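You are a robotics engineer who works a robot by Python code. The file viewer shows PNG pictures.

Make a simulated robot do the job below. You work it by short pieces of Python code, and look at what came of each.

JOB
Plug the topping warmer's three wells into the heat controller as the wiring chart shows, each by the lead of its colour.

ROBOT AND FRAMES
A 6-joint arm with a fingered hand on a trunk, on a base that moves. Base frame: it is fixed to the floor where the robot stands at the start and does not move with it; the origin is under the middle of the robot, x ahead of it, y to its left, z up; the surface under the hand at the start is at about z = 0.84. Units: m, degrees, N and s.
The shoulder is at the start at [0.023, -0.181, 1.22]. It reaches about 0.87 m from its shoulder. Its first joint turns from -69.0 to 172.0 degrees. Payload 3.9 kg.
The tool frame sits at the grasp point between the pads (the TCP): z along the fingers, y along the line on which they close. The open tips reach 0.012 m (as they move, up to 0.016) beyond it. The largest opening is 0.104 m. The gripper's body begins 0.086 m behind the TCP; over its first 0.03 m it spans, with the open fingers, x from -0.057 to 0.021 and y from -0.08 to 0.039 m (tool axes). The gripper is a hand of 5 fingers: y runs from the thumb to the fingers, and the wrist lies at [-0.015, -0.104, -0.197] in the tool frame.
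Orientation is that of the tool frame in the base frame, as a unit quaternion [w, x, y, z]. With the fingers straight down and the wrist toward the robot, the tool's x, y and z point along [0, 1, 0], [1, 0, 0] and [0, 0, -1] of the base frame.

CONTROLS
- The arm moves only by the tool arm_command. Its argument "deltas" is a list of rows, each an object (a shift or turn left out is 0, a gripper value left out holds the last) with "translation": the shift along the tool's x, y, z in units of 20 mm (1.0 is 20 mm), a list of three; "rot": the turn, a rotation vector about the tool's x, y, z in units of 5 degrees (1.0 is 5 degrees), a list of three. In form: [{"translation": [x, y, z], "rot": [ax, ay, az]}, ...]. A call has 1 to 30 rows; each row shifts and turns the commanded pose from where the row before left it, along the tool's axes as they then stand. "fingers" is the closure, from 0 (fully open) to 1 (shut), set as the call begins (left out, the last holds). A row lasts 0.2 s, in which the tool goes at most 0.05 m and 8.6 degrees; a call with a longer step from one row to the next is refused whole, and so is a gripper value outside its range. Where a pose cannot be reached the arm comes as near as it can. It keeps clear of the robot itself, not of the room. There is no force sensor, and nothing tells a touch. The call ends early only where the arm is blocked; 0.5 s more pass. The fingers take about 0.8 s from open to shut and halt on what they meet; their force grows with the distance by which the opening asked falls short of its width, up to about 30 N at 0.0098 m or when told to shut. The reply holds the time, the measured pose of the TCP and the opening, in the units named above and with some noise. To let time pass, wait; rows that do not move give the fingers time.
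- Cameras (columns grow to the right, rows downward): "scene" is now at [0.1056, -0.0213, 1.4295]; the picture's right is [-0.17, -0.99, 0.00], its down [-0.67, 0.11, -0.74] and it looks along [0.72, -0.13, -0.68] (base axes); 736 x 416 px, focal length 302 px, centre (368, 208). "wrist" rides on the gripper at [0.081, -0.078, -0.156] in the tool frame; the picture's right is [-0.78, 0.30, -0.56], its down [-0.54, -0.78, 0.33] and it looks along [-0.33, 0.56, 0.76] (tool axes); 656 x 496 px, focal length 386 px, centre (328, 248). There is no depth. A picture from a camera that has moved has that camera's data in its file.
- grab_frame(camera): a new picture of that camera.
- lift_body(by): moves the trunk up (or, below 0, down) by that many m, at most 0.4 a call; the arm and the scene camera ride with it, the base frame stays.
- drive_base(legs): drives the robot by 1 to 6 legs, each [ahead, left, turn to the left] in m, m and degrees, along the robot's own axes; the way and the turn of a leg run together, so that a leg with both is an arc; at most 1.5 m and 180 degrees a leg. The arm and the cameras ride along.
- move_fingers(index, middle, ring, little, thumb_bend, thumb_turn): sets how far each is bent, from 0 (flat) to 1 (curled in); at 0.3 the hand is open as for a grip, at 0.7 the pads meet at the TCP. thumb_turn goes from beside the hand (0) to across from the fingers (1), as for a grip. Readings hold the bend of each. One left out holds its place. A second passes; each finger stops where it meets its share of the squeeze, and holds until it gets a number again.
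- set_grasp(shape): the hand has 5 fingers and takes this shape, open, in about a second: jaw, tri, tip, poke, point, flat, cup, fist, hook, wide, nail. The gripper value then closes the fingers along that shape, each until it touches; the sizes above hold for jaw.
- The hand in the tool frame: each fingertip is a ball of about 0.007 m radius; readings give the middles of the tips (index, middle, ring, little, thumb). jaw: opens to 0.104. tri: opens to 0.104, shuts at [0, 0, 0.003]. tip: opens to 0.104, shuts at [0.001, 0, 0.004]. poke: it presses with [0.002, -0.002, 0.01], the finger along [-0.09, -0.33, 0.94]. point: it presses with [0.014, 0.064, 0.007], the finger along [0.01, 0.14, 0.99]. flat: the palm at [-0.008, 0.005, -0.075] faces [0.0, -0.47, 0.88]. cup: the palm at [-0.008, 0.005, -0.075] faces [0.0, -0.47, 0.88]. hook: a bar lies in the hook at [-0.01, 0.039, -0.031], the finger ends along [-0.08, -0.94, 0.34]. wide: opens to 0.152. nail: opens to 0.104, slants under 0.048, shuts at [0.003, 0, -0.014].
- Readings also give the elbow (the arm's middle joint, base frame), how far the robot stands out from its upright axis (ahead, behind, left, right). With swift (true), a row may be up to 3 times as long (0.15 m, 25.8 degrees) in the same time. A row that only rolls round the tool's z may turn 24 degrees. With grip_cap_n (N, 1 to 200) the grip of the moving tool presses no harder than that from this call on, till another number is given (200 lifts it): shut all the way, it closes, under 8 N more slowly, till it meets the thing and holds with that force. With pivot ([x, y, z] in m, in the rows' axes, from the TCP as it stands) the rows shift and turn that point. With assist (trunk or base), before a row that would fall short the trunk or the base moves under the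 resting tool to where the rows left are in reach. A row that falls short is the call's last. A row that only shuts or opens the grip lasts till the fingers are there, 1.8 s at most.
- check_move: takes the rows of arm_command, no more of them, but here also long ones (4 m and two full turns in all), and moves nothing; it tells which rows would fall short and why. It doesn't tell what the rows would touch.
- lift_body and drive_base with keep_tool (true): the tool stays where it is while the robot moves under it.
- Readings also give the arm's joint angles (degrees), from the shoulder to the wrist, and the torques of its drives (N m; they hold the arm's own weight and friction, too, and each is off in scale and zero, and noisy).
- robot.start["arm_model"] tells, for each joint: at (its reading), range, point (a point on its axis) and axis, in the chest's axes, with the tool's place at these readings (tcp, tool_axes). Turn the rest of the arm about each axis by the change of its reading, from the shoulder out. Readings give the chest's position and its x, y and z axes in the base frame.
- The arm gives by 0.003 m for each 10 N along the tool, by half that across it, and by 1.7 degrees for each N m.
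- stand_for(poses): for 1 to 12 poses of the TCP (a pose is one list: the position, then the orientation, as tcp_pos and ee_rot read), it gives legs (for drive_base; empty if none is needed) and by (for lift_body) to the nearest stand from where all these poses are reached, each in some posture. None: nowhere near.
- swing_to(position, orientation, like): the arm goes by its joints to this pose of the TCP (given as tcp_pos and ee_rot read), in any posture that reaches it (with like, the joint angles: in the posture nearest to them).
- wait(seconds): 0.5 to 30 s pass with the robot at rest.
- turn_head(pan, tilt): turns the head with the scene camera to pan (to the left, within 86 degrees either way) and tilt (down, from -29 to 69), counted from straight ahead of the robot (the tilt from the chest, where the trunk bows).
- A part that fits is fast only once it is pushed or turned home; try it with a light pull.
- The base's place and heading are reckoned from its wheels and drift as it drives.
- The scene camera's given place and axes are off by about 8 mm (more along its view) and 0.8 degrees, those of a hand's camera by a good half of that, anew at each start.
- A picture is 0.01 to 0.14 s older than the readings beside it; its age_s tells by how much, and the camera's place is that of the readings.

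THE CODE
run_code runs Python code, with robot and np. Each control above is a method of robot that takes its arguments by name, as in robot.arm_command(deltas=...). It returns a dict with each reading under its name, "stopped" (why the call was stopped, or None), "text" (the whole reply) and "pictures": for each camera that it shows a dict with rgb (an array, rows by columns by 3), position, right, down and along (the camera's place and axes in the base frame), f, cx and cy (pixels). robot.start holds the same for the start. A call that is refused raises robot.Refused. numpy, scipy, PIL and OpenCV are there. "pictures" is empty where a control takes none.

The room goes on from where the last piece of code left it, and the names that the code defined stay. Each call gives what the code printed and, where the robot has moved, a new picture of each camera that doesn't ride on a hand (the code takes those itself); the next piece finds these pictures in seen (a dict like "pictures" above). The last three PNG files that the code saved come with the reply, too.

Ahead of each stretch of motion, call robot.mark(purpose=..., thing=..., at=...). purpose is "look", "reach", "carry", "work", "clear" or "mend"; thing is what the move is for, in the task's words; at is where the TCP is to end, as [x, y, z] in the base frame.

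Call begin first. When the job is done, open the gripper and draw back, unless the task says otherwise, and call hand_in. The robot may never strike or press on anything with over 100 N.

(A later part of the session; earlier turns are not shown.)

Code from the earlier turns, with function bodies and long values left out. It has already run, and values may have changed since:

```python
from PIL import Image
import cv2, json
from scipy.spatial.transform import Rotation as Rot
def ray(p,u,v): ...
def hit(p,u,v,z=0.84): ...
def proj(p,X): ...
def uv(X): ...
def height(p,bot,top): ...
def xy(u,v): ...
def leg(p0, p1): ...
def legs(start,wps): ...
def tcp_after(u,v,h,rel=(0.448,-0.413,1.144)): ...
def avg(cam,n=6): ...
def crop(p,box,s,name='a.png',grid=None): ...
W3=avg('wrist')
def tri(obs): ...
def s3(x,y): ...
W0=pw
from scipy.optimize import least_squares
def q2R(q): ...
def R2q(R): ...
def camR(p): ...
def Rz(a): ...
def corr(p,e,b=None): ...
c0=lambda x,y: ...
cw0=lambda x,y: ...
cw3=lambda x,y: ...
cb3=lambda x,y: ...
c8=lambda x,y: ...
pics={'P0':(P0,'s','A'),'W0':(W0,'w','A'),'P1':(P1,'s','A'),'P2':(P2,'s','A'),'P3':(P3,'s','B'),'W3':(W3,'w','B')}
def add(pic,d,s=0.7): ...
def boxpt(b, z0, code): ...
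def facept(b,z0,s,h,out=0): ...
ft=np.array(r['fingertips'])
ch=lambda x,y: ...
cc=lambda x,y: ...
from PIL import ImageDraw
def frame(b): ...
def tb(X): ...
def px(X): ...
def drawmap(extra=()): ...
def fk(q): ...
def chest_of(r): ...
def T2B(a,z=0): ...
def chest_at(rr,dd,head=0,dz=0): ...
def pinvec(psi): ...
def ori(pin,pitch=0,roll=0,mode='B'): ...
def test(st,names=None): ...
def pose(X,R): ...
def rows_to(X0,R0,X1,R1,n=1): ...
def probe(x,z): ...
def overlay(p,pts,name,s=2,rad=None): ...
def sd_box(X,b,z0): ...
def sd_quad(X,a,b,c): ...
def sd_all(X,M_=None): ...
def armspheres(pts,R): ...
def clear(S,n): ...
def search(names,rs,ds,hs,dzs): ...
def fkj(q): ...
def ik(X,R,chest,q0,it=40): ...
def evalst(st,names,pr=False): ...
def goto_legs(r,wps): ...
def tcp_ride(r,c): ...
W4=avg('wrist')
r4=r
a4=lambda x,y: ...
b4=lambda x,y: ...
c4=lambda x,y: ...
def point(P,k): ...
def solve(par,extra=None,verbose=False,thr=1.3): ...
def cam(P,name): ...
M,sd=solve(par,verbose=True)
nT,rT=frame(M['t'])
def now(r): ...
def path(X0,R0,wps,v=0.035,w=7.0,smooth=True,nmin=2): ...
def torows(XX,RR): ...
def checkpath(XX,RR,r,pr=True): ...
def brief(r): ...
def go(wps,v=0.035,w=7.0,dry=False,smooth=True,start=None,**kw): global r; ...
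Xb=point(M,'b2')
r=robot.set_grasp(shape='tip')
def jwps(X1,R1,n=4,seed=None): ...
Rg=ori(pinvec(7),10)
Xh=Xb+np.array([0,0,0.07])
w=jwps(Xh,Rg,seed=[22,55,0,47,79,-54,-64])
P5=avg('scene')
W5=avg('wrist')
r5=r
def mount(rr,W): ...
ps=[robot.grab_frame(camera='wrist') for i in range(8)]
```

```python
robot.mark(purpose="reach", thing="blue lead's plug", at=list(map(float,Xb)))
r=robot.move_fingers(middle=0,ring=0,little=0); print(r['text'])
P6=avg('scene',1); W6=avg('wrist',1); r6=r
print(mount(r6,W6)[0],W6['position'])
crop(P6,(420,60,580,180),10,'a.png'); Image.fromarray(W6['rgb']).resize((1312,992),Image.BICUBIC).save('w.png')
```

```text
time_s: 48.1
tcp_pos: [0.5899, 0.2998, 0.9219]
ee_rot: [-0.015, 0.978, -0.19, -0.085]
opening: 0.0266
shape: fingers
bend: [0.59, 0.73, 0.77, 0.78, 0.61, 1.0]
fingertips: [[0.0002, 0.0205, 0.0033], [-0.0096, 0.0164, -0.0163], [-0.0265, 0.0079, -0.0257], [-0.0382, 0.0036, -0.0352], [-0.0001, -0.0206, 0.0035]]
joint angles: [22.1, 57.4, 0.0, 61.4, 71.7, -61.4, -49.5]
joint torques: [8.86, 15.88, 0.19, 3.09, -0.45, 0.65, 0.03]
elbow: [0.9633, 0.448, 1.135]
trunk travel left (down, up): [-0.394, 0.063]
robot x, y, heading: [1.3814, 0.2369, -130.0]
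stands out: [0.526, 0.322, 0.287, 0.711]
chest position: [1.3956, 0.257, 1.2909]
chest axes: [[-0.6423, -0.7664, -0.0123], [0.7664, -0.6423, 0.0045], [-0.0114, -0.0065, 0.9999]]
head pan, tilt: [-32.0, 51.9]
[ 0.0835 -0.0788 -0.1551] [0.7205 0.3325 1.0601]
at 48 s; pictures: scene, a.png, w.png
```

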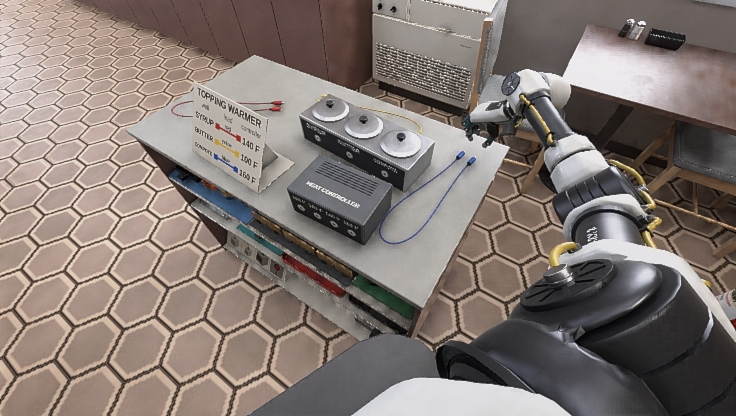

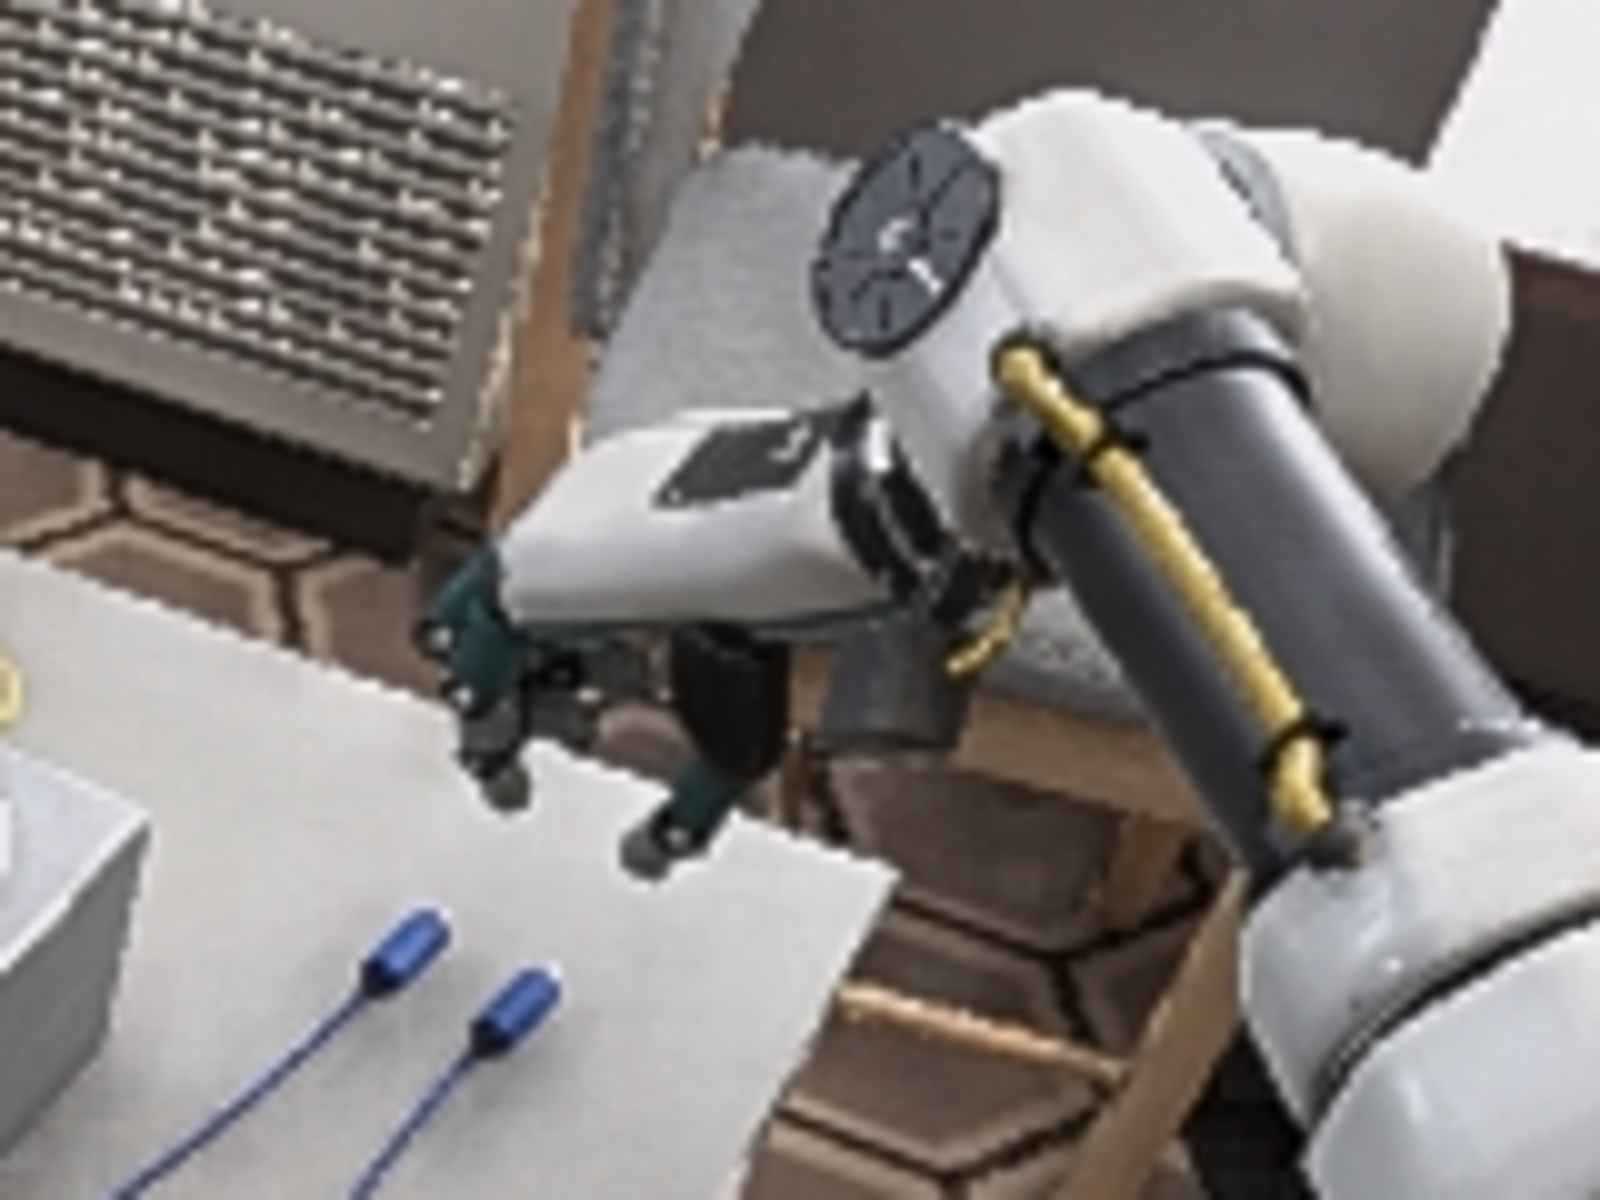

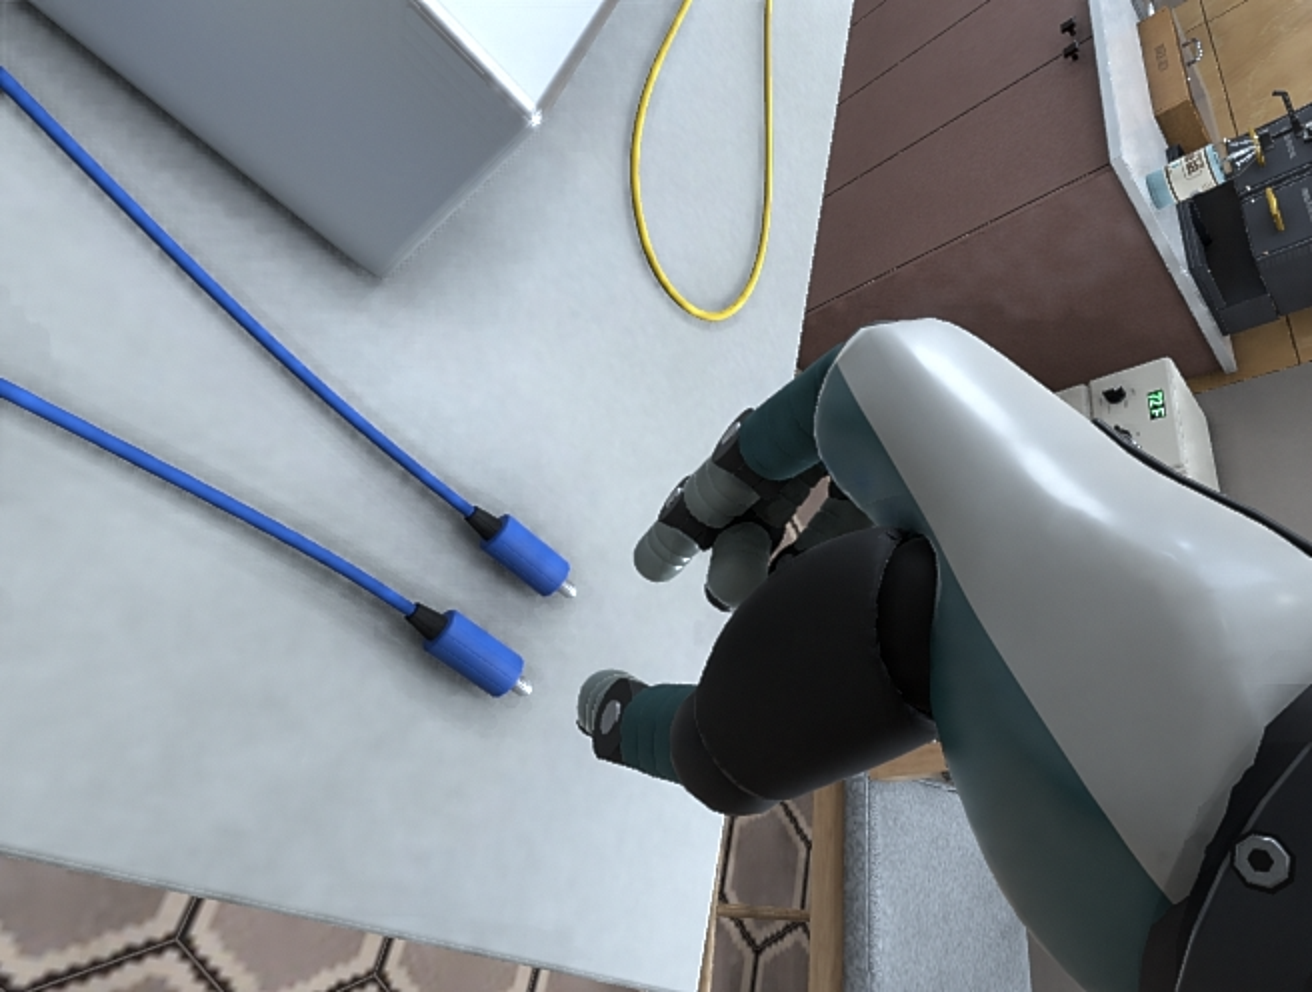

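```python
r=robot.wait(seconds=1.0); print(r['bend'],r['fingertips'],r['tcp_pos'],r['ee_rot'])
W6=avg('wrist',1); print(mount(r,W6)[0],W6['position'])
```

```text
[0.59, 0.29, 0.39, 0.49, 0.6, 1.0] [[0.0002, 0.0205, 0.0033], [-0.0114, 0.0631, -0.0066], [-0.0294, 0.0506, -0.0128], [-0.0449, 0.0405, -0.0247], [-0.0001, -0.0206, 0.0035]] [0.5899, 0.2998, 0.9219] [-0.015, 0.978, -0.19, -0.085]
[ 0.0835 -0.0788 -0.1551] [0.7205 0.3325 1.0601]
at 49 s; pictures: scene
```

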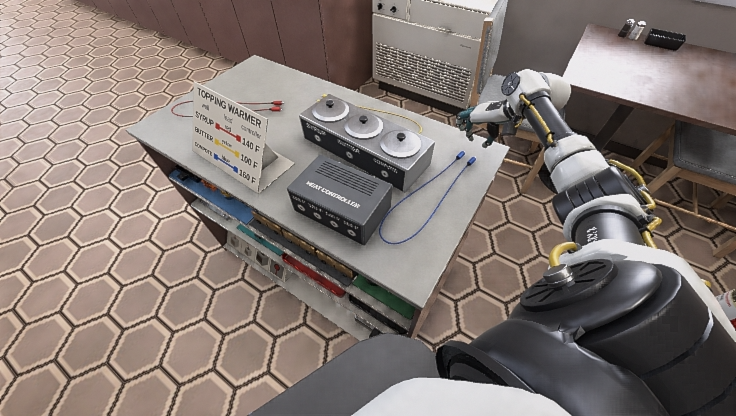

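```python
from scipy.spatial import ConvexHull
from scipy import ndimage as ndi
def projN(c,X):
    d=(np.asarray(X)-c['position'])@np.array([c['right'],c['down'],c['along']]).T
    return d[:,:2]/d[:,2:]*c['f']+np.array([c['cx'],c['cy']])
def colmap(rgb,col):
    a=rgb.astype(float); R_,G,B=a[...,0],a[...,1],a[...,2]
    return {'b':B-(R_+G)/2,'r':R_-(G+B)/2,'y':(R_+G)/2-B}[col]
TH=np.linspace(0,2*np.pi,40,endpoint=False)
def ring(C,a,rad):
    e1=np.cross(a,[0.3,0.1,1.]); e1/=np.linalg.norm(e1); e2=np.cross(a,e1); return C+rad*(np.outer(np.cos(TH),e1)+np.outer(np.sin(TH),e2))
def hull(pp): return pp[ConvexHull(pp).vertices]
def sdpoly(H,Q):
    A=H;B=np.roll(H,-1,0);E=B-A; d=Q[:,None]-A[None]; t=np.clip((d*E).sum(2)/(E*E).sum(1),0,1); dist=np.linalg.norm(d-t[...,None]*E,axis=2).min(1)
    ins=((E[None,:,0]*d[...,1]-E[None,:,1]*d[...,0])>=0).all(1); return np.where(ins,-dist,dist)
PL=dict(L=0.030,R=0.008,pin=0.012,rel=0.010)
def bodyhull(c,C,a,L=None,R_=None):
    L=L or PL['L']; R_=R_ or PL['R']; ch=0.0007
    return hull(projN(c,np.vstack([ring(C+a*s,a,q) for s,q in((L/2,R_-ch),(L/2-ch,R_),(-L/2+ch,R_),(-L/2,R_-ch))])))
def edgepts(p,col,H,band=5,up=4):
    m=colmap(p['rgb'],col); x0,y0=np.maximum(np.floor(H.min(0)-band-4).astype(int),0); x1,y1=np.ceil(H.max(0)+band+4).astype(int)
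    sub=cv2.resize(m[y0:y1,x0:x1],None,fx=up,fy=up,interpolation=cv2.INTER_CUBIC)
    loc=ndi.maximum_filter(ndi.gaussian_filter(sub,up*0.5),size=3*up+1); lo=ndi.minimum_filter(ndi.gaussian_filter(sub,up*0.5),size=3*up+1); hi=np.percentile(sub,97)
    mask=(sub>(loc+lo)/2)&(sub>0.3*hi)|(sub>0.6*hi)
    cs,_=cv2.findContours(mask.astype(np.uint8),cv2.RETR_EXTERNAL,cv2.CHAIN_APPROX_NONE); Q=np.vstack([c[:,0] for c in cs if len(c)>30]).astype(float)
    Q=(Q+0.5)/up+np.array([x0,y0]); return Q[np.abs(sdpoly(H,Q))<band][::2]
def drawplug(p,c,plugs,name,box=None,s=8,Q=None,marks=()):
    if box is None:
        u=projN(c,[plugs[0][0]])[0]; box=(int(u[0]-90),int(u[1]-70),int(u[0]+90),int(u[1]+70))
    im=crop(p,box,s,name); D=ImageDraw.Draw(im); o=np.array(box[:2]); T=lambda pp:[tuple(x) for x in (pp-o)*s]
    for C,a in plugs:
        H=bodyhull(c,C,a); D.line(T(np.vstack([H,H[:1]])),fill='white')
        L=PL['L']
        for pp in(np.vstack([ring(C+a*L/2,a,.0025),ring(C+a*(L/2+PL['pin']),a,.002)]),np.vstack([ring(C-a*L/2,a,.005),ring(C-a*(L/2+PL['rel']),a,.0035)])):
            H=hull(projN(c,pp)); D.line(T(np.vstack([H,H[:1]])),fill='magenta')
    if Q is not None:
        for q in T(Q): D.point(q,fill='lime')
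    for X in marks:
        pp=projN(c,np.atleast_2d(X))
        if len(pp)==1: (u,v),=T(pp); D.line([u-8,v,u+8,v],fill='cyan'); D.line([u,v-8,u,v+8],fill='cyan')
        else: D.line(T(np.vstack([pp,pp[:1]])),fill='cyan')
    im.save(name)
def fit_table(p,c,col,C,a,size=False,bands=(9,4,2)):
    x=np.r_[C[:2]*1000,np.degrees(np.arctan2(a[1],a[0])),PL['L']*1000,PL['R']*1000]
    def un(x): 
        L,R_=(x[3]/1000,x[4]/1000) if size else (PL['L'],PL['R'])
        return np.array([x[0]/1000,x[1]/1000,M['z'][0]+R_]),np.array([np.cos(np.radians(x[2])),np.sin(np.radians(x[2])),0]),L,R_
    for band in bands:
        Q=edgepts(p,col,bodyhull(c,*un(x)),band)
        s=least_squares(lambda x:sdpoly(bodyhull(c,*un(x)),Q)-(-0.12),x,loss='cauchy',f_scale=band/6,diff_step=None,x_scale=1); x=s.x
    C,a,L,R_=un(x); print('plug',C,'psi %.1f L %.4f R %.4f'%(np.degrees(np.arctan2(a@rT,-a@nT)),L,R_),'med',np.median(np.abs(s.fun)).round(2),len(Q)); return C,a,Q
c6=corr(W6,M['ew'])
pb2=fit_table(W6,c6,'b',hit(c6,237,326,.848),pinvec(7),True); pb1=fit_table(W6,c6,'b',hit(c6,264,278,.848),pinvec(7),True)
print(point(M,'b2'),point(M,'b1'))
X,R=now(r); drawplug(W6,c6,[pb2[:2],pb1[:2]],'a.png',(190,235,390,415),Q=np.vstack([pb1[2],pb2[2]]),marks=[X+R@np.array(f) for f in r['fingertips']])
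```

```text
plug [0.5951 0.2998 0.8468] psi 9.4 L 0.0274 R 0.0070 med 0.11 216
plug [0.5785 0.2658 0.8467] psi 9.2 L 0.0253 R 0.0069 med 0.12 198
[0.5929 0.3016 0.8478] [0.5777 0.267  0.8478]
at 49 s; pictures: a.png
```

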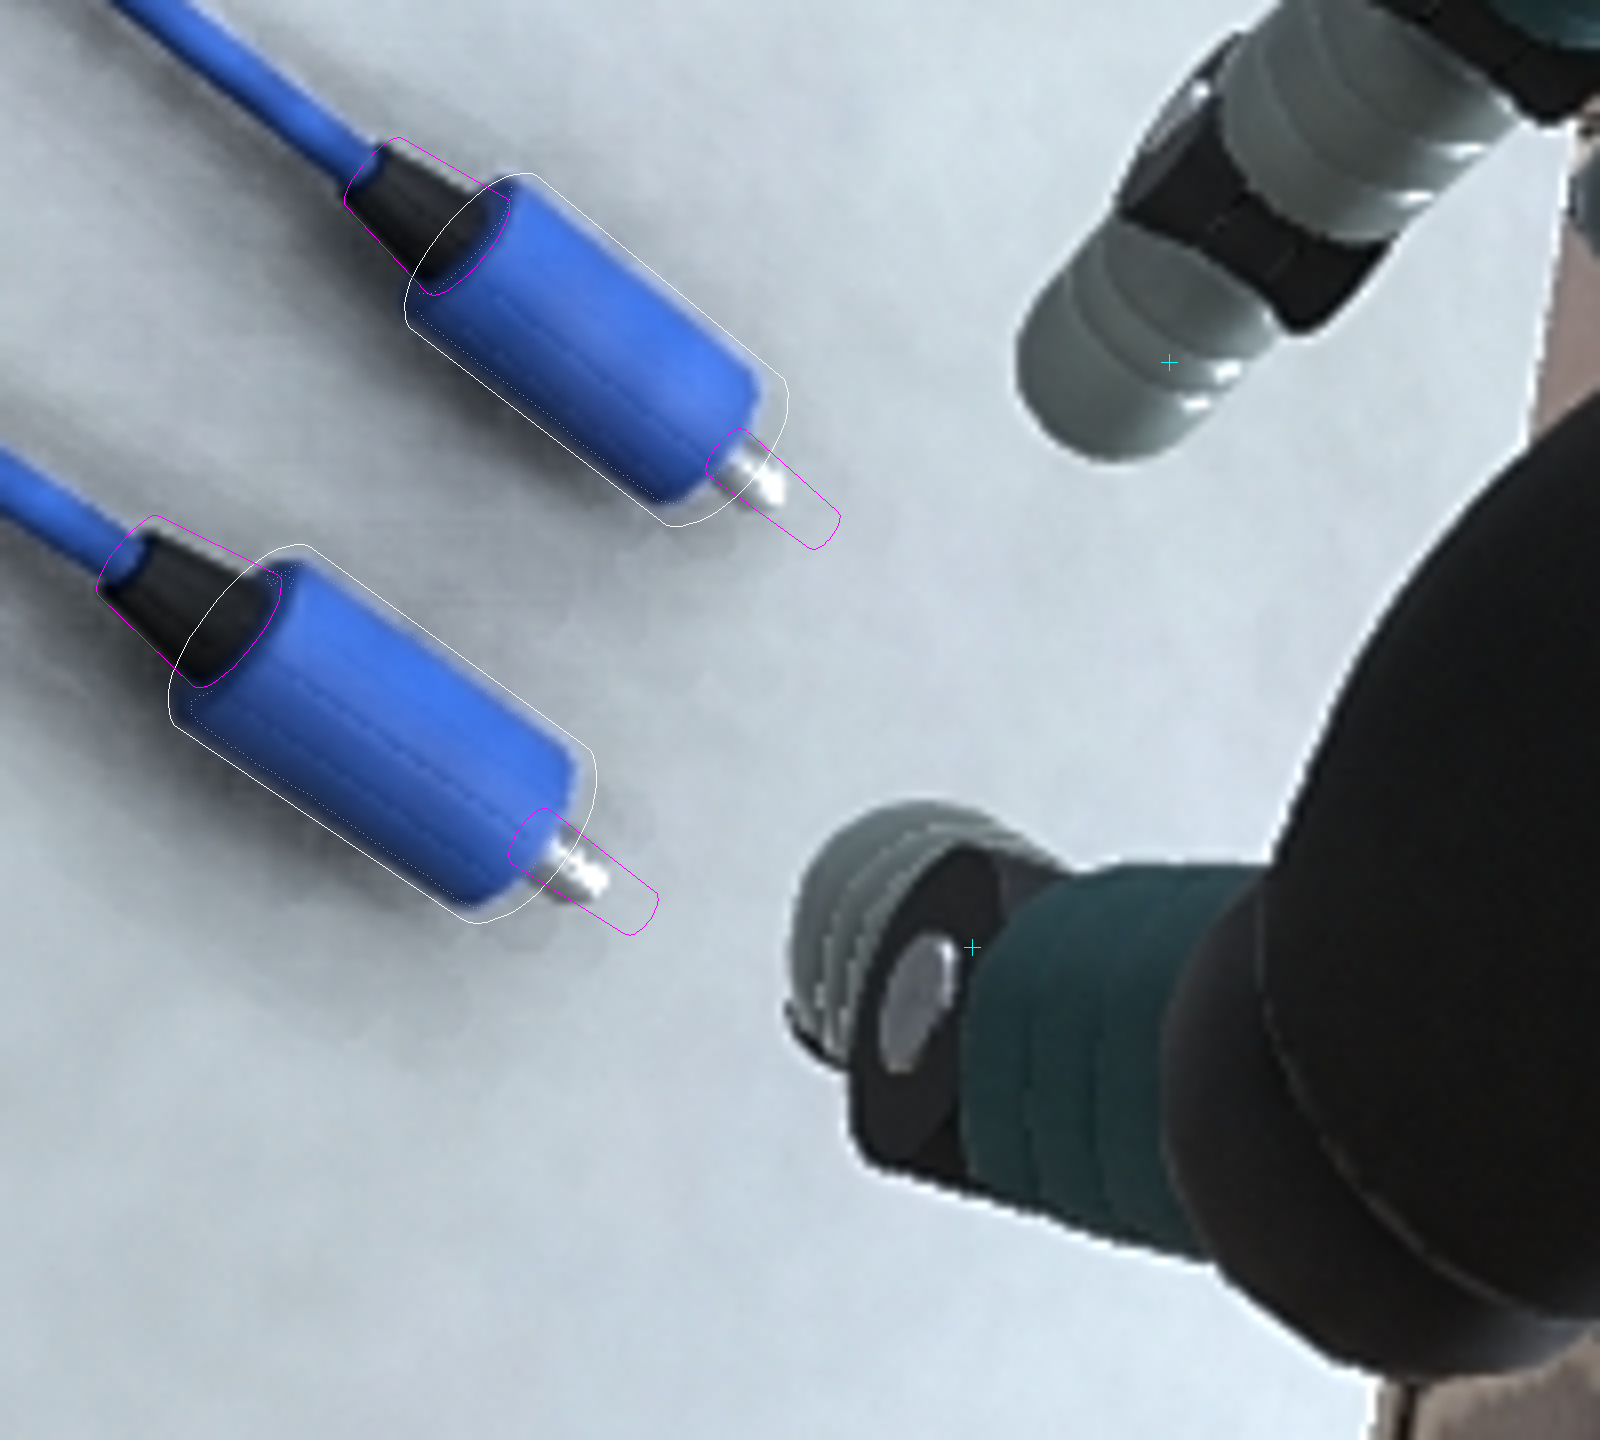

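```python
ms=[mount(*a) for a in((robot.start,W0),(r4,W4),(r5,W5))]
MT=np.array([0.0813,-0.0781,-0.1558]); MR=Rot.from_matrix([m[1] for m in ms]).mean().as_matrix()
pics['T']=(dict(position=MT,right=MR[:,0],down=MR[:,1],along=MR[:,2],f=W0['f'],cx=328.,cy=248.),'w','none')
tipobs=[]
for i,q in {0:ch(455,357),1:ch(555,428),2:ch(667,482),4:ch(143,1360)}.items(): tipobs.append(('T',ft[i],np.array(q),2.0))
tipobs+=[('T',np.array([0.0002,0.0205,0.0033]),np.array([190+1124/8,235+355/8]),1.2),('T',np.array([-0.0001,-0.0206,0.0035]),np.array([190+927/8,235+937/8]),2.0)]
def tool_of(c,ew=None):
    k=corr(pics['T'][0],M['ew'] if ew is None else ew); R=camR(c)@camR(k).T; return np.array(c['position'])-R@k['position'],R
Xw3,Rw3=tool_of(W3,np.zeros(6))
for i,q in {0:cc(185,567),1:cc(278,568),2:cc(367,548),4:cc(655,965)}.items(): tipobs.append(('P3',Xw3+Rw3@ft[i],np.array(q),2.0))
def colmap(rgb,col):
    a=rgb.astype(float); R_,G,B=a[...,0],a[...,1],a[...,2]
    if col=='b': return 100*(B-R_*0.6-G*0.4)/(B+25)
    if col=='r': return 100*(R_-(G+B)/2)/(R_+25)
    return 100*(np.minimum(R_,G)-B)/(R_+25)
PL.update(L=0.028,R=0.0075,pin=0.0105)
pb2=fit_table(W6,c6,'b',*pb2[:2],True,(4,2)); pb1=fit_table(W6,c6,'b',*pb1[:2],True,(4,2))
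pics['W6']=(W6,'w','C'); pics['P6']=(P6,'s','C')
add('W6',{'b1':projN(c6,[pb1[0]])[0],'b2':projN(c6,[pb2[0]])[0]},0.5); add('W6',{'w.BRT':(268,63),'w.BRD':(190,140)},2.0)
par={k:v.copy() for k,v in M.items()}; par['_W6']=np.zeros(6)
M,sd=solve(par,verbose=['W6'])
for k in ('es','ew','z','w','c','ws','cs','b1','b2','_W6'): print(k,M[k],sd[k])
nW,rW=frame(M['w']); nC,rC=frame(M['c']); nT,rT=frame(M['t'])
c6=cam(M,'W6'); pb2=fit_table(W6,c6,'b',*pb2[:2],True,(4,2)); pb1=fit_table(W6,c6,'b',*pb1[:2],True,(4,2))
X,R=tool_of(c6); print(X,r['tcp_pos'])
drawplug(W6,c6,[pb2[:2],pb1[:2]],'a.png',(190,235,390,415),Q=np.vstack([pb1[2],pb2[2]]),marks=[X+R@np.array(f) for f in r['fingertips']])
```

```text
plug [0.5958 0.2998 0.8471] psi 9.1 L 0.0280 R 0.0073 med 0.08 221
plug [0.5803 0.2655 0.847 ] psi 9.0 L 0.0280 R 0.0072 med 0.08 196
W6 w.BRD [-2.9  2.6]; 
es [ 0.0009  0.0022 -0.0021 -0.386  -0.6825  0.635 ] [0.0016 0.0017 0.0013 0.1323 0.1246 0.1008]
ew [ 0.002   0.0038  0.001   0.0836  0.1025 -0.0091] [0.0007 0.0007 0.0017 0.1472 0.131  0.1286]
z [0.8408] [0.0022]
w [  0.7083  -0.0409 -19.2449   0.386    0.1383   0.092 ] [0.0016 0.0014 0.1826 0.0015 0.0009 0.0009]
c [  0.9401  -0.0186 -12.4881   0.2171   0.1387   0.0929] [0.0013 0.0013 0.1818 0.0012 0.0011 0.0012]
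ws [0.1249 0.0382] [0.0006 0.001 ]
cs [0.0501 0.0378] [0.0004 0.0013]
b1 [0.58   0.2666] [0.0019 0.001 ]
b2 [0.5954 0.3008] [0.0018 0.0008]
_W6 [ 0.0002  0.0001 -0.     -0.0337  0.0353 -0.0184] [0.0004 0.0004 0.0004 0.1052 0.1038 0.1014]
plug [0.595  0.3006 0.8481] psi 9.1 L 0.0280 R 0.0073 med 0.08 220
plug [0.5795 0.2664 0.848 ] psi 9.0 L 0.0280 R 0.0072 med 0.09 194
[0.5918 0.3    0.921 ] [0.5899, 0.2998, 0.9219]
at 49 s; pictures: a.png
```

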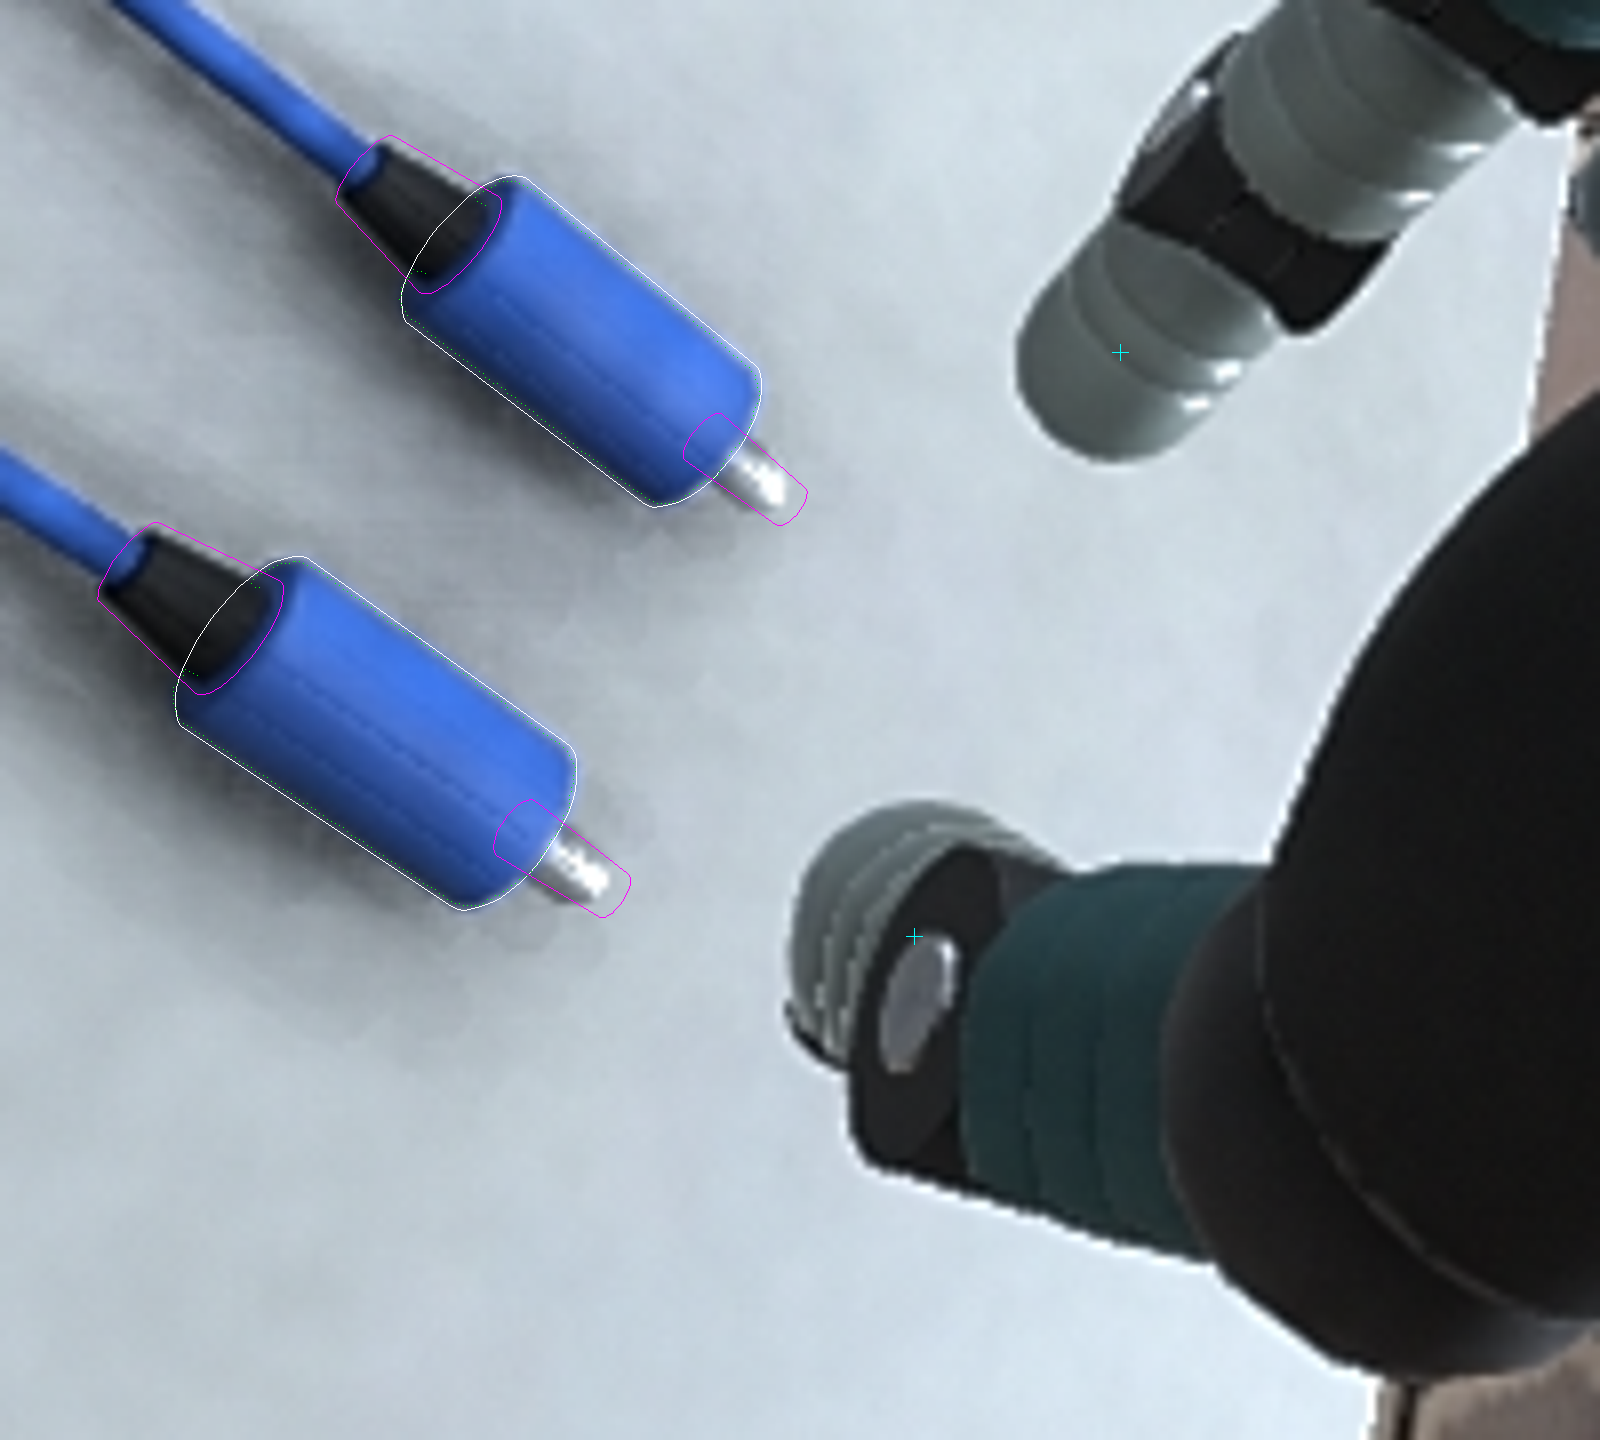

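```python
PL.update(L=0.028,R=0.0074,pin=0.0095,rel=0.0095)
PIN=np.array([0,0,0.0035])
def grasp_pose(C,a,pitch,back=0.002,mode='B'):
    R=ori(a,pitch,0,mode); return C-a*back-R@PIN,R
def look():
    global Wn,cn,Xn,Rn
    Wn=robot.grab_frame(camera='wrist')['pictures']['wrist']; cn=corr(Wn,M['ew']); Xn,Rn=tool_of(cn); return Xn,Rn
look()
Xg,Rg=grasp_pose(pb2[0],pb2[1],10)
robot.mark(purpose="reach", thing="blue lead's plug", at=list(map(float,Xg)))
go([(Xg+np.array([0,0,0.016]),Rg)],v=0.02,start=(Xn,Rn)); print(r['fingertips'])
look(); W7=Wn; print('cam-based',(Xn-Xg)*1000,np.degrees(Rot.from_matrix(Rn@Rg.T).as_rotvec()))
pb2=fit_table(Wn,cn,'b',*pb2[:2],True,(4,2))
drawplug(Wn,cn,[pb2[:2],pb1[:2]],'a.png',(220,225,420,405),Q=pb2[2],marks=[Xn+Rn@np.array(f) for f in r['fingertips']])
P7=avg('scene',1); crop(P7,(420,70,580,190),10,'b.png'); r7=r
```

```text
rows 3 ikerr 0.0 arm (0.138, 'table', 'wrist', 3) hand (9,) 
 qmin [ 23.  52.   0.  54.  69. -62. -54.] qmax [ 23.  57.   0.  59.  72. -57. -51.] dqmax 2.0
{'stopped': None, 'time_s': 50.4, 'tcp_pos': [0.5985, 0.3, 0.8672], 'ee_rot': [-0.02, 0.975, -0.205, -0.087], 'opening': 0.026, 'bend': [0.59, 0.12, 0.17, 0.2, 0.6, 1.0], 'joint angles': [21.2, 52.9, 0.0, 56.7, 69.0, -56.3, -52.2], 'joint torques': [9.13, 15.26, 0.16, 3.32, -0.32, 0.56, 0.02], 'chest position': [1.3959, 0.2571, 1.2909]}
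 err mm [ 1.1  0.4 -0.3] deg [0.27 0.14 0.32]
[[0.0002, 0.0205, 0.0033], [-0.0101, 0.0892, -0.0095], [-0.031, 0.0786, -0.0129], [-0.0498, 0.0649, -0.0288], [-0.0001, -0.0206, 0.0035]]
cam-based [ 1.171   1.5582 15.0758] [0.2466 0.1413 0.1734]
plug [0.5961 0.3013 0.848 ] psi 9.2 L 0.0282 R 0.0072 med 0.1 219
at 50 s; pictures: scene, a.png, b.png
```

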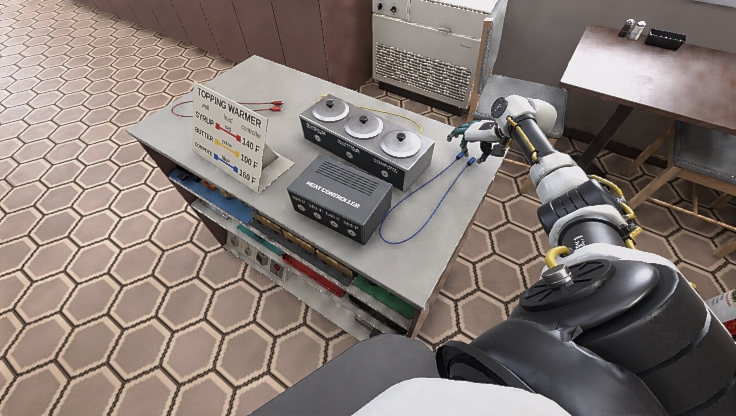

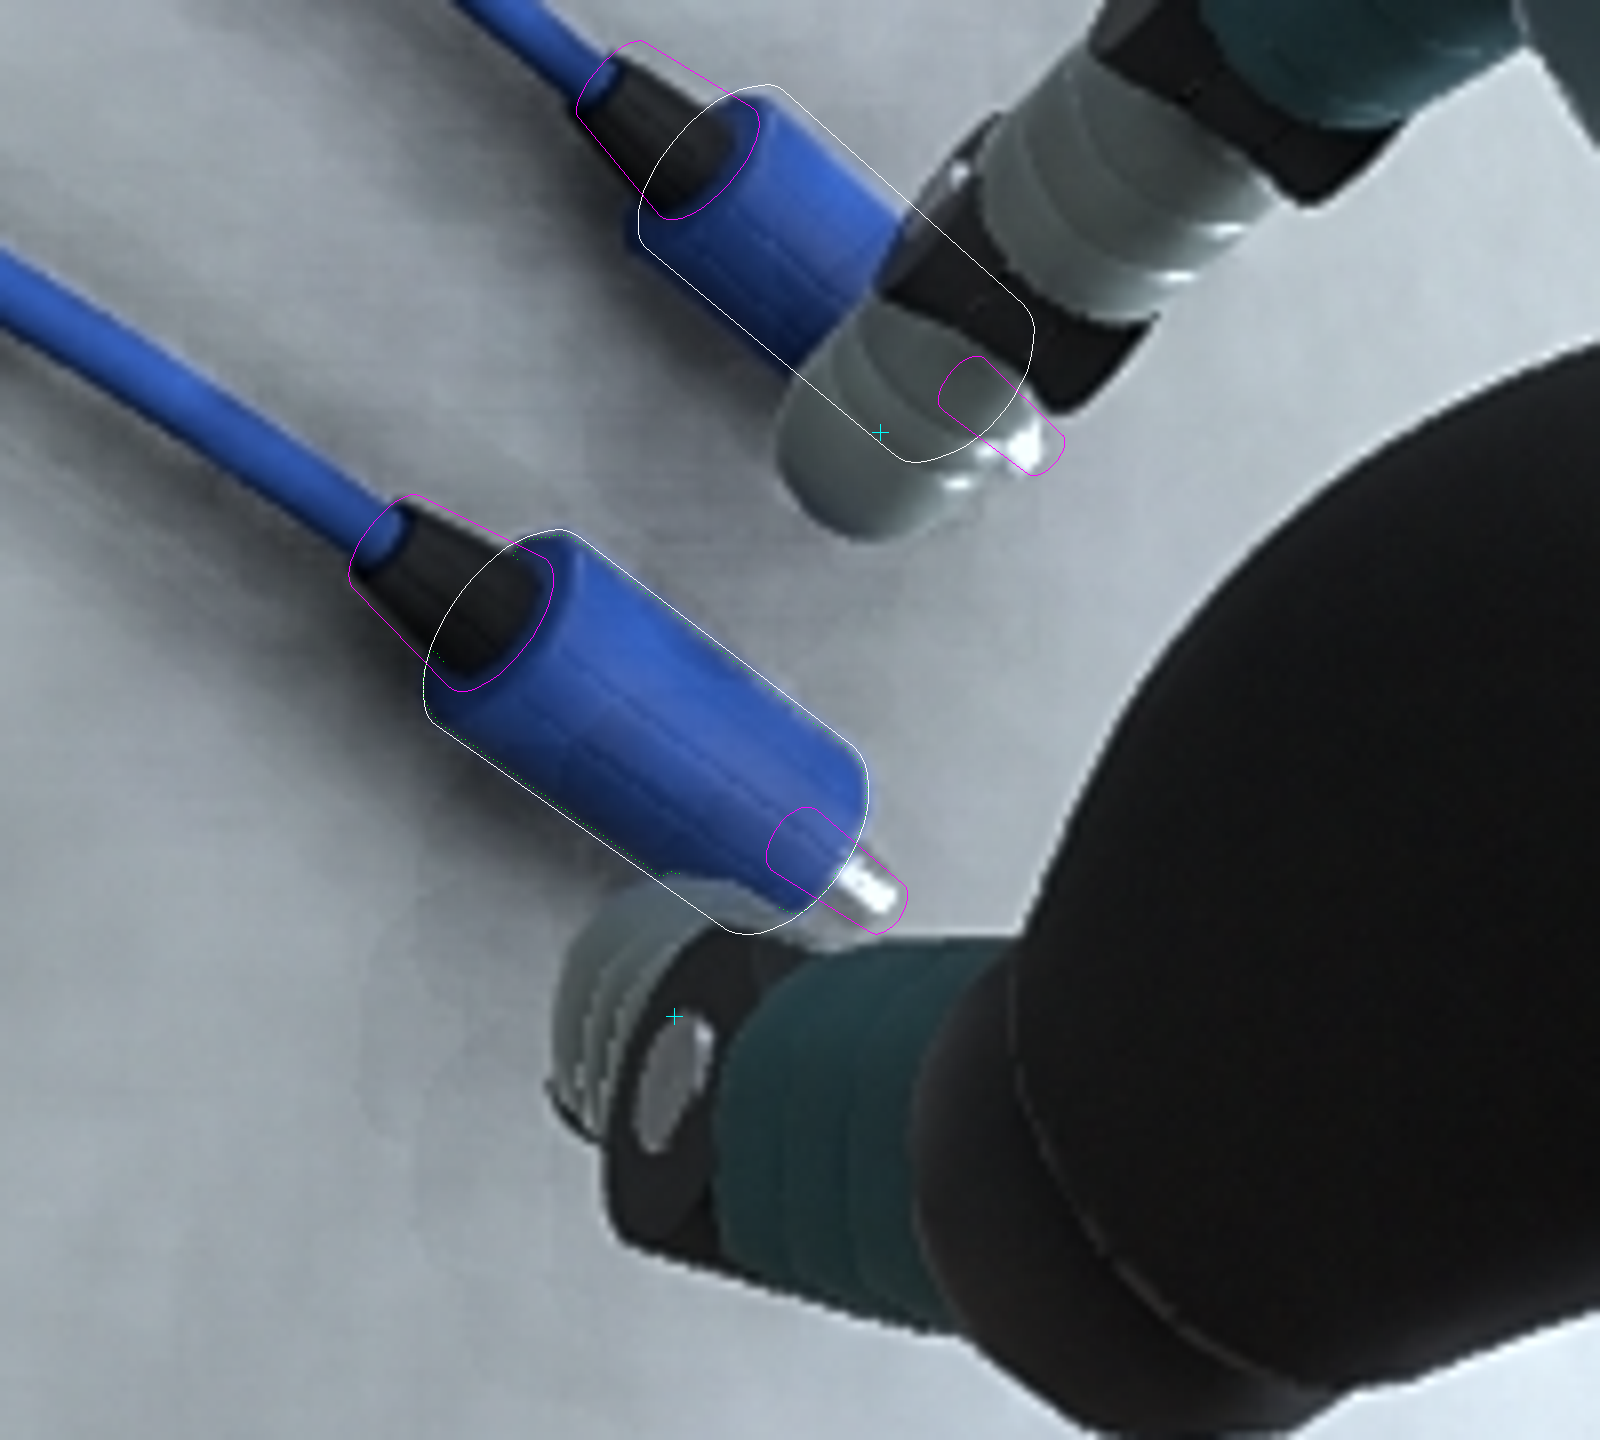

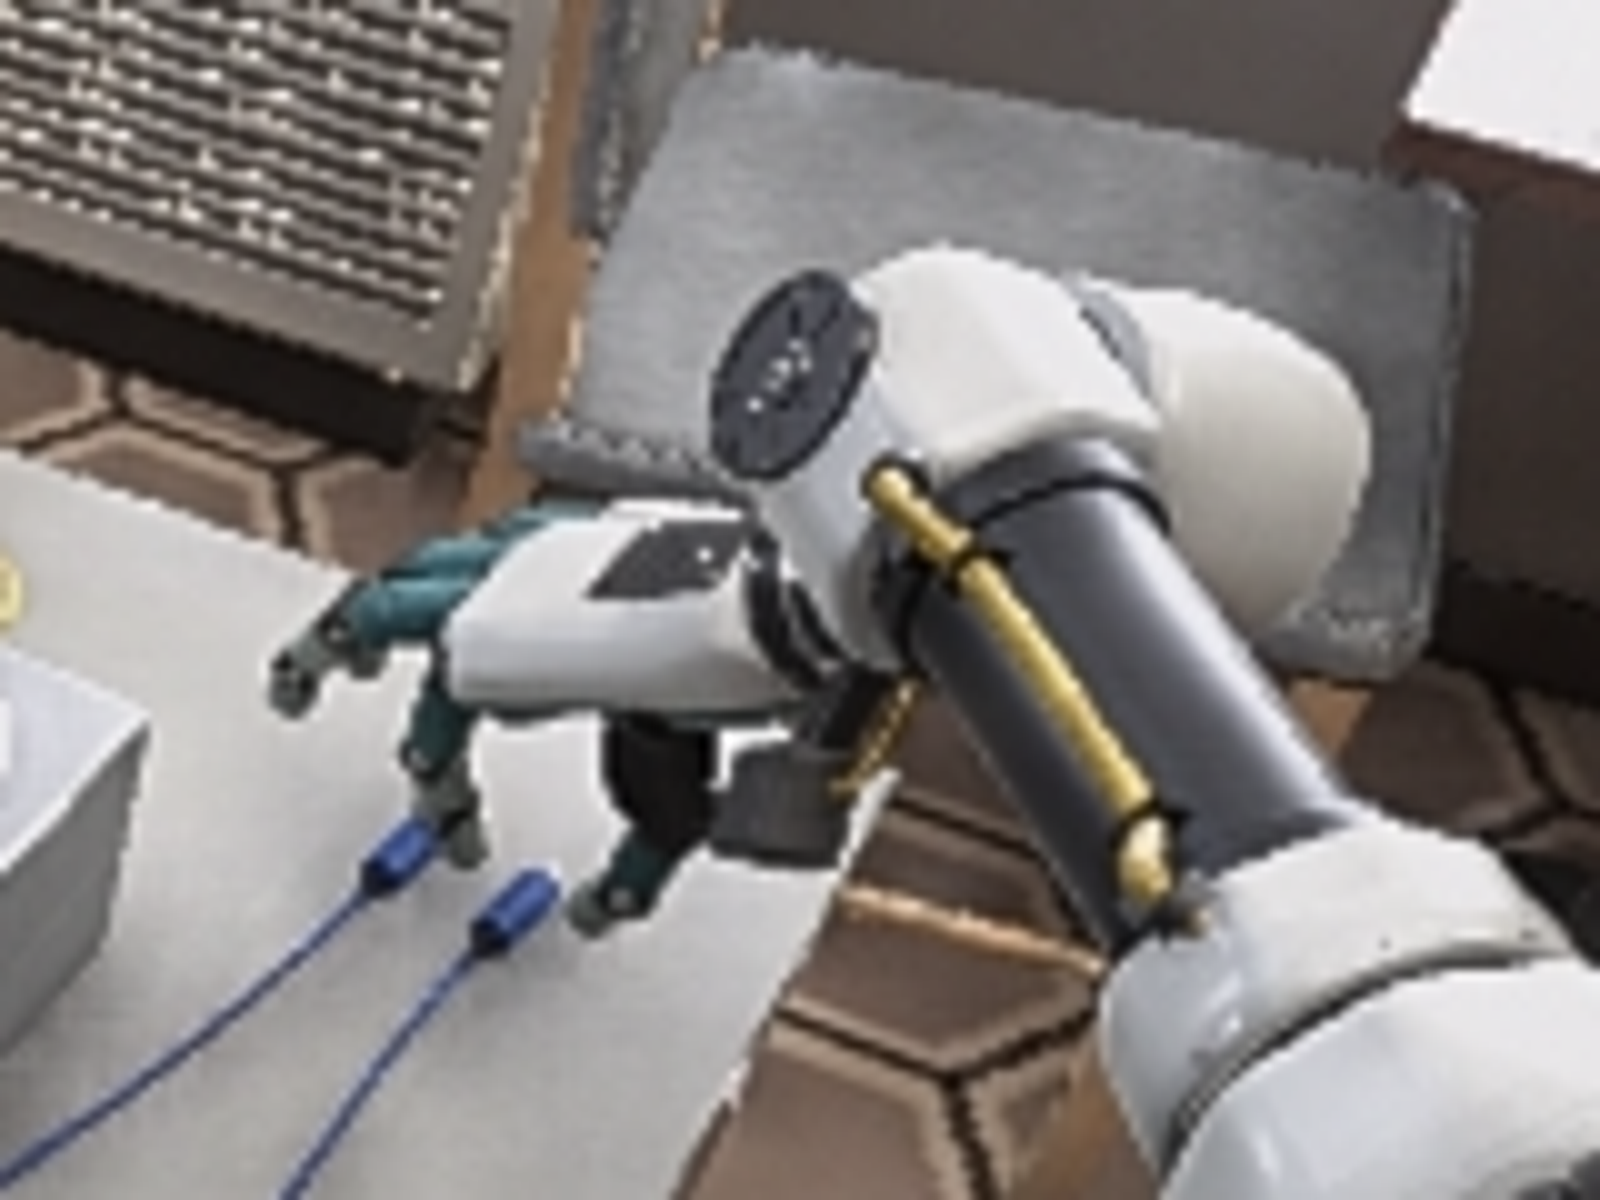

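```python
look(); pb2=fit_table(Wn,cn,'b',*pb2[:2],False,(4,2))
Xg,Rg=grasp_pose(pb2[0],pb2[1],10)
go([(Xg,Rg)],v=0.008,start=(Xn,Rn)); print(r['fingertips'])
look(); W8=Wn; print('cam-based',(Xn-Xg)*1000,np.degrees(Rot.from_matrix(Rn@Rg.T).as_rotvec()))
pb2=fit_table(Wn,cn,'b',*pb2[:2],True,(4,2)); print('in tool',Rn.T@(pb2[0]-Xn),Rn.T@pb2[1])
drawplug(Wn,cn,[pb2[:2]],'a.png',(220,225,420,405),Q=pb2[2],marks=[Xn+Rn@np.array(f) for f in r['fingertips']])
```

```text
plug [0.5965 0.3015 0.8482] psi 9.9 L 0.0280 R 0.0074 med 0.29 212
rows 2 ikerr 0.0 arm (0.122, 'table', 'wrist', 2) hand (9,) 
 qmin [ 23.  51.   0.  51.  68. -56. -55.] qmax [ 24.  52.   0.  54.  69. -55. -54.] dqmax 2.0
{'stopped': None, 'time_s': 51.3, 'tcp_pos': [0.5979, 0.2987, 0.8532], 'ee_rot': [-0.022, 0.973, -0.213, -0.086], 'opening': 0.0263, 'bend': [0.59, 0.01, 0.04, 0.03, 0.43, 1.0], 'joint angles': [22.5, 51.2, 0.0, 54.0, 67.7, -55.2, -53.1], 'joint torques': [9.33, 14.4, 0.18, 3.15, -0.45, 0.51, 0.02], 'chest position': [1.396, 0.2568, 1.2909]}
 err mm [-0.9 -1.7  1.5] deg [0.4  0.01 0.16]
[[0.0002, 0.0205, 0.0033], [-0.0108, 0.1056, -0.0177], [-0.0317, 0.0929, -0.021], [-0.0532, 0.0747, -0.0353], [-0.0001, -0.0206, 0.0035]]
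cam-based [-0.4983 -2.0794  0.3031] [ 0.1477 -0.0282  0.0049]
plug [0.5964 0.3003 0.8479] psi 9.3 L 0.0282 R 0.0071 med 0.11 267
in tool [-0.0018 -0.001   0.0044] [-0.9847  0.0096  0.1742]
at 51 s; pictures: scene, a.png
```

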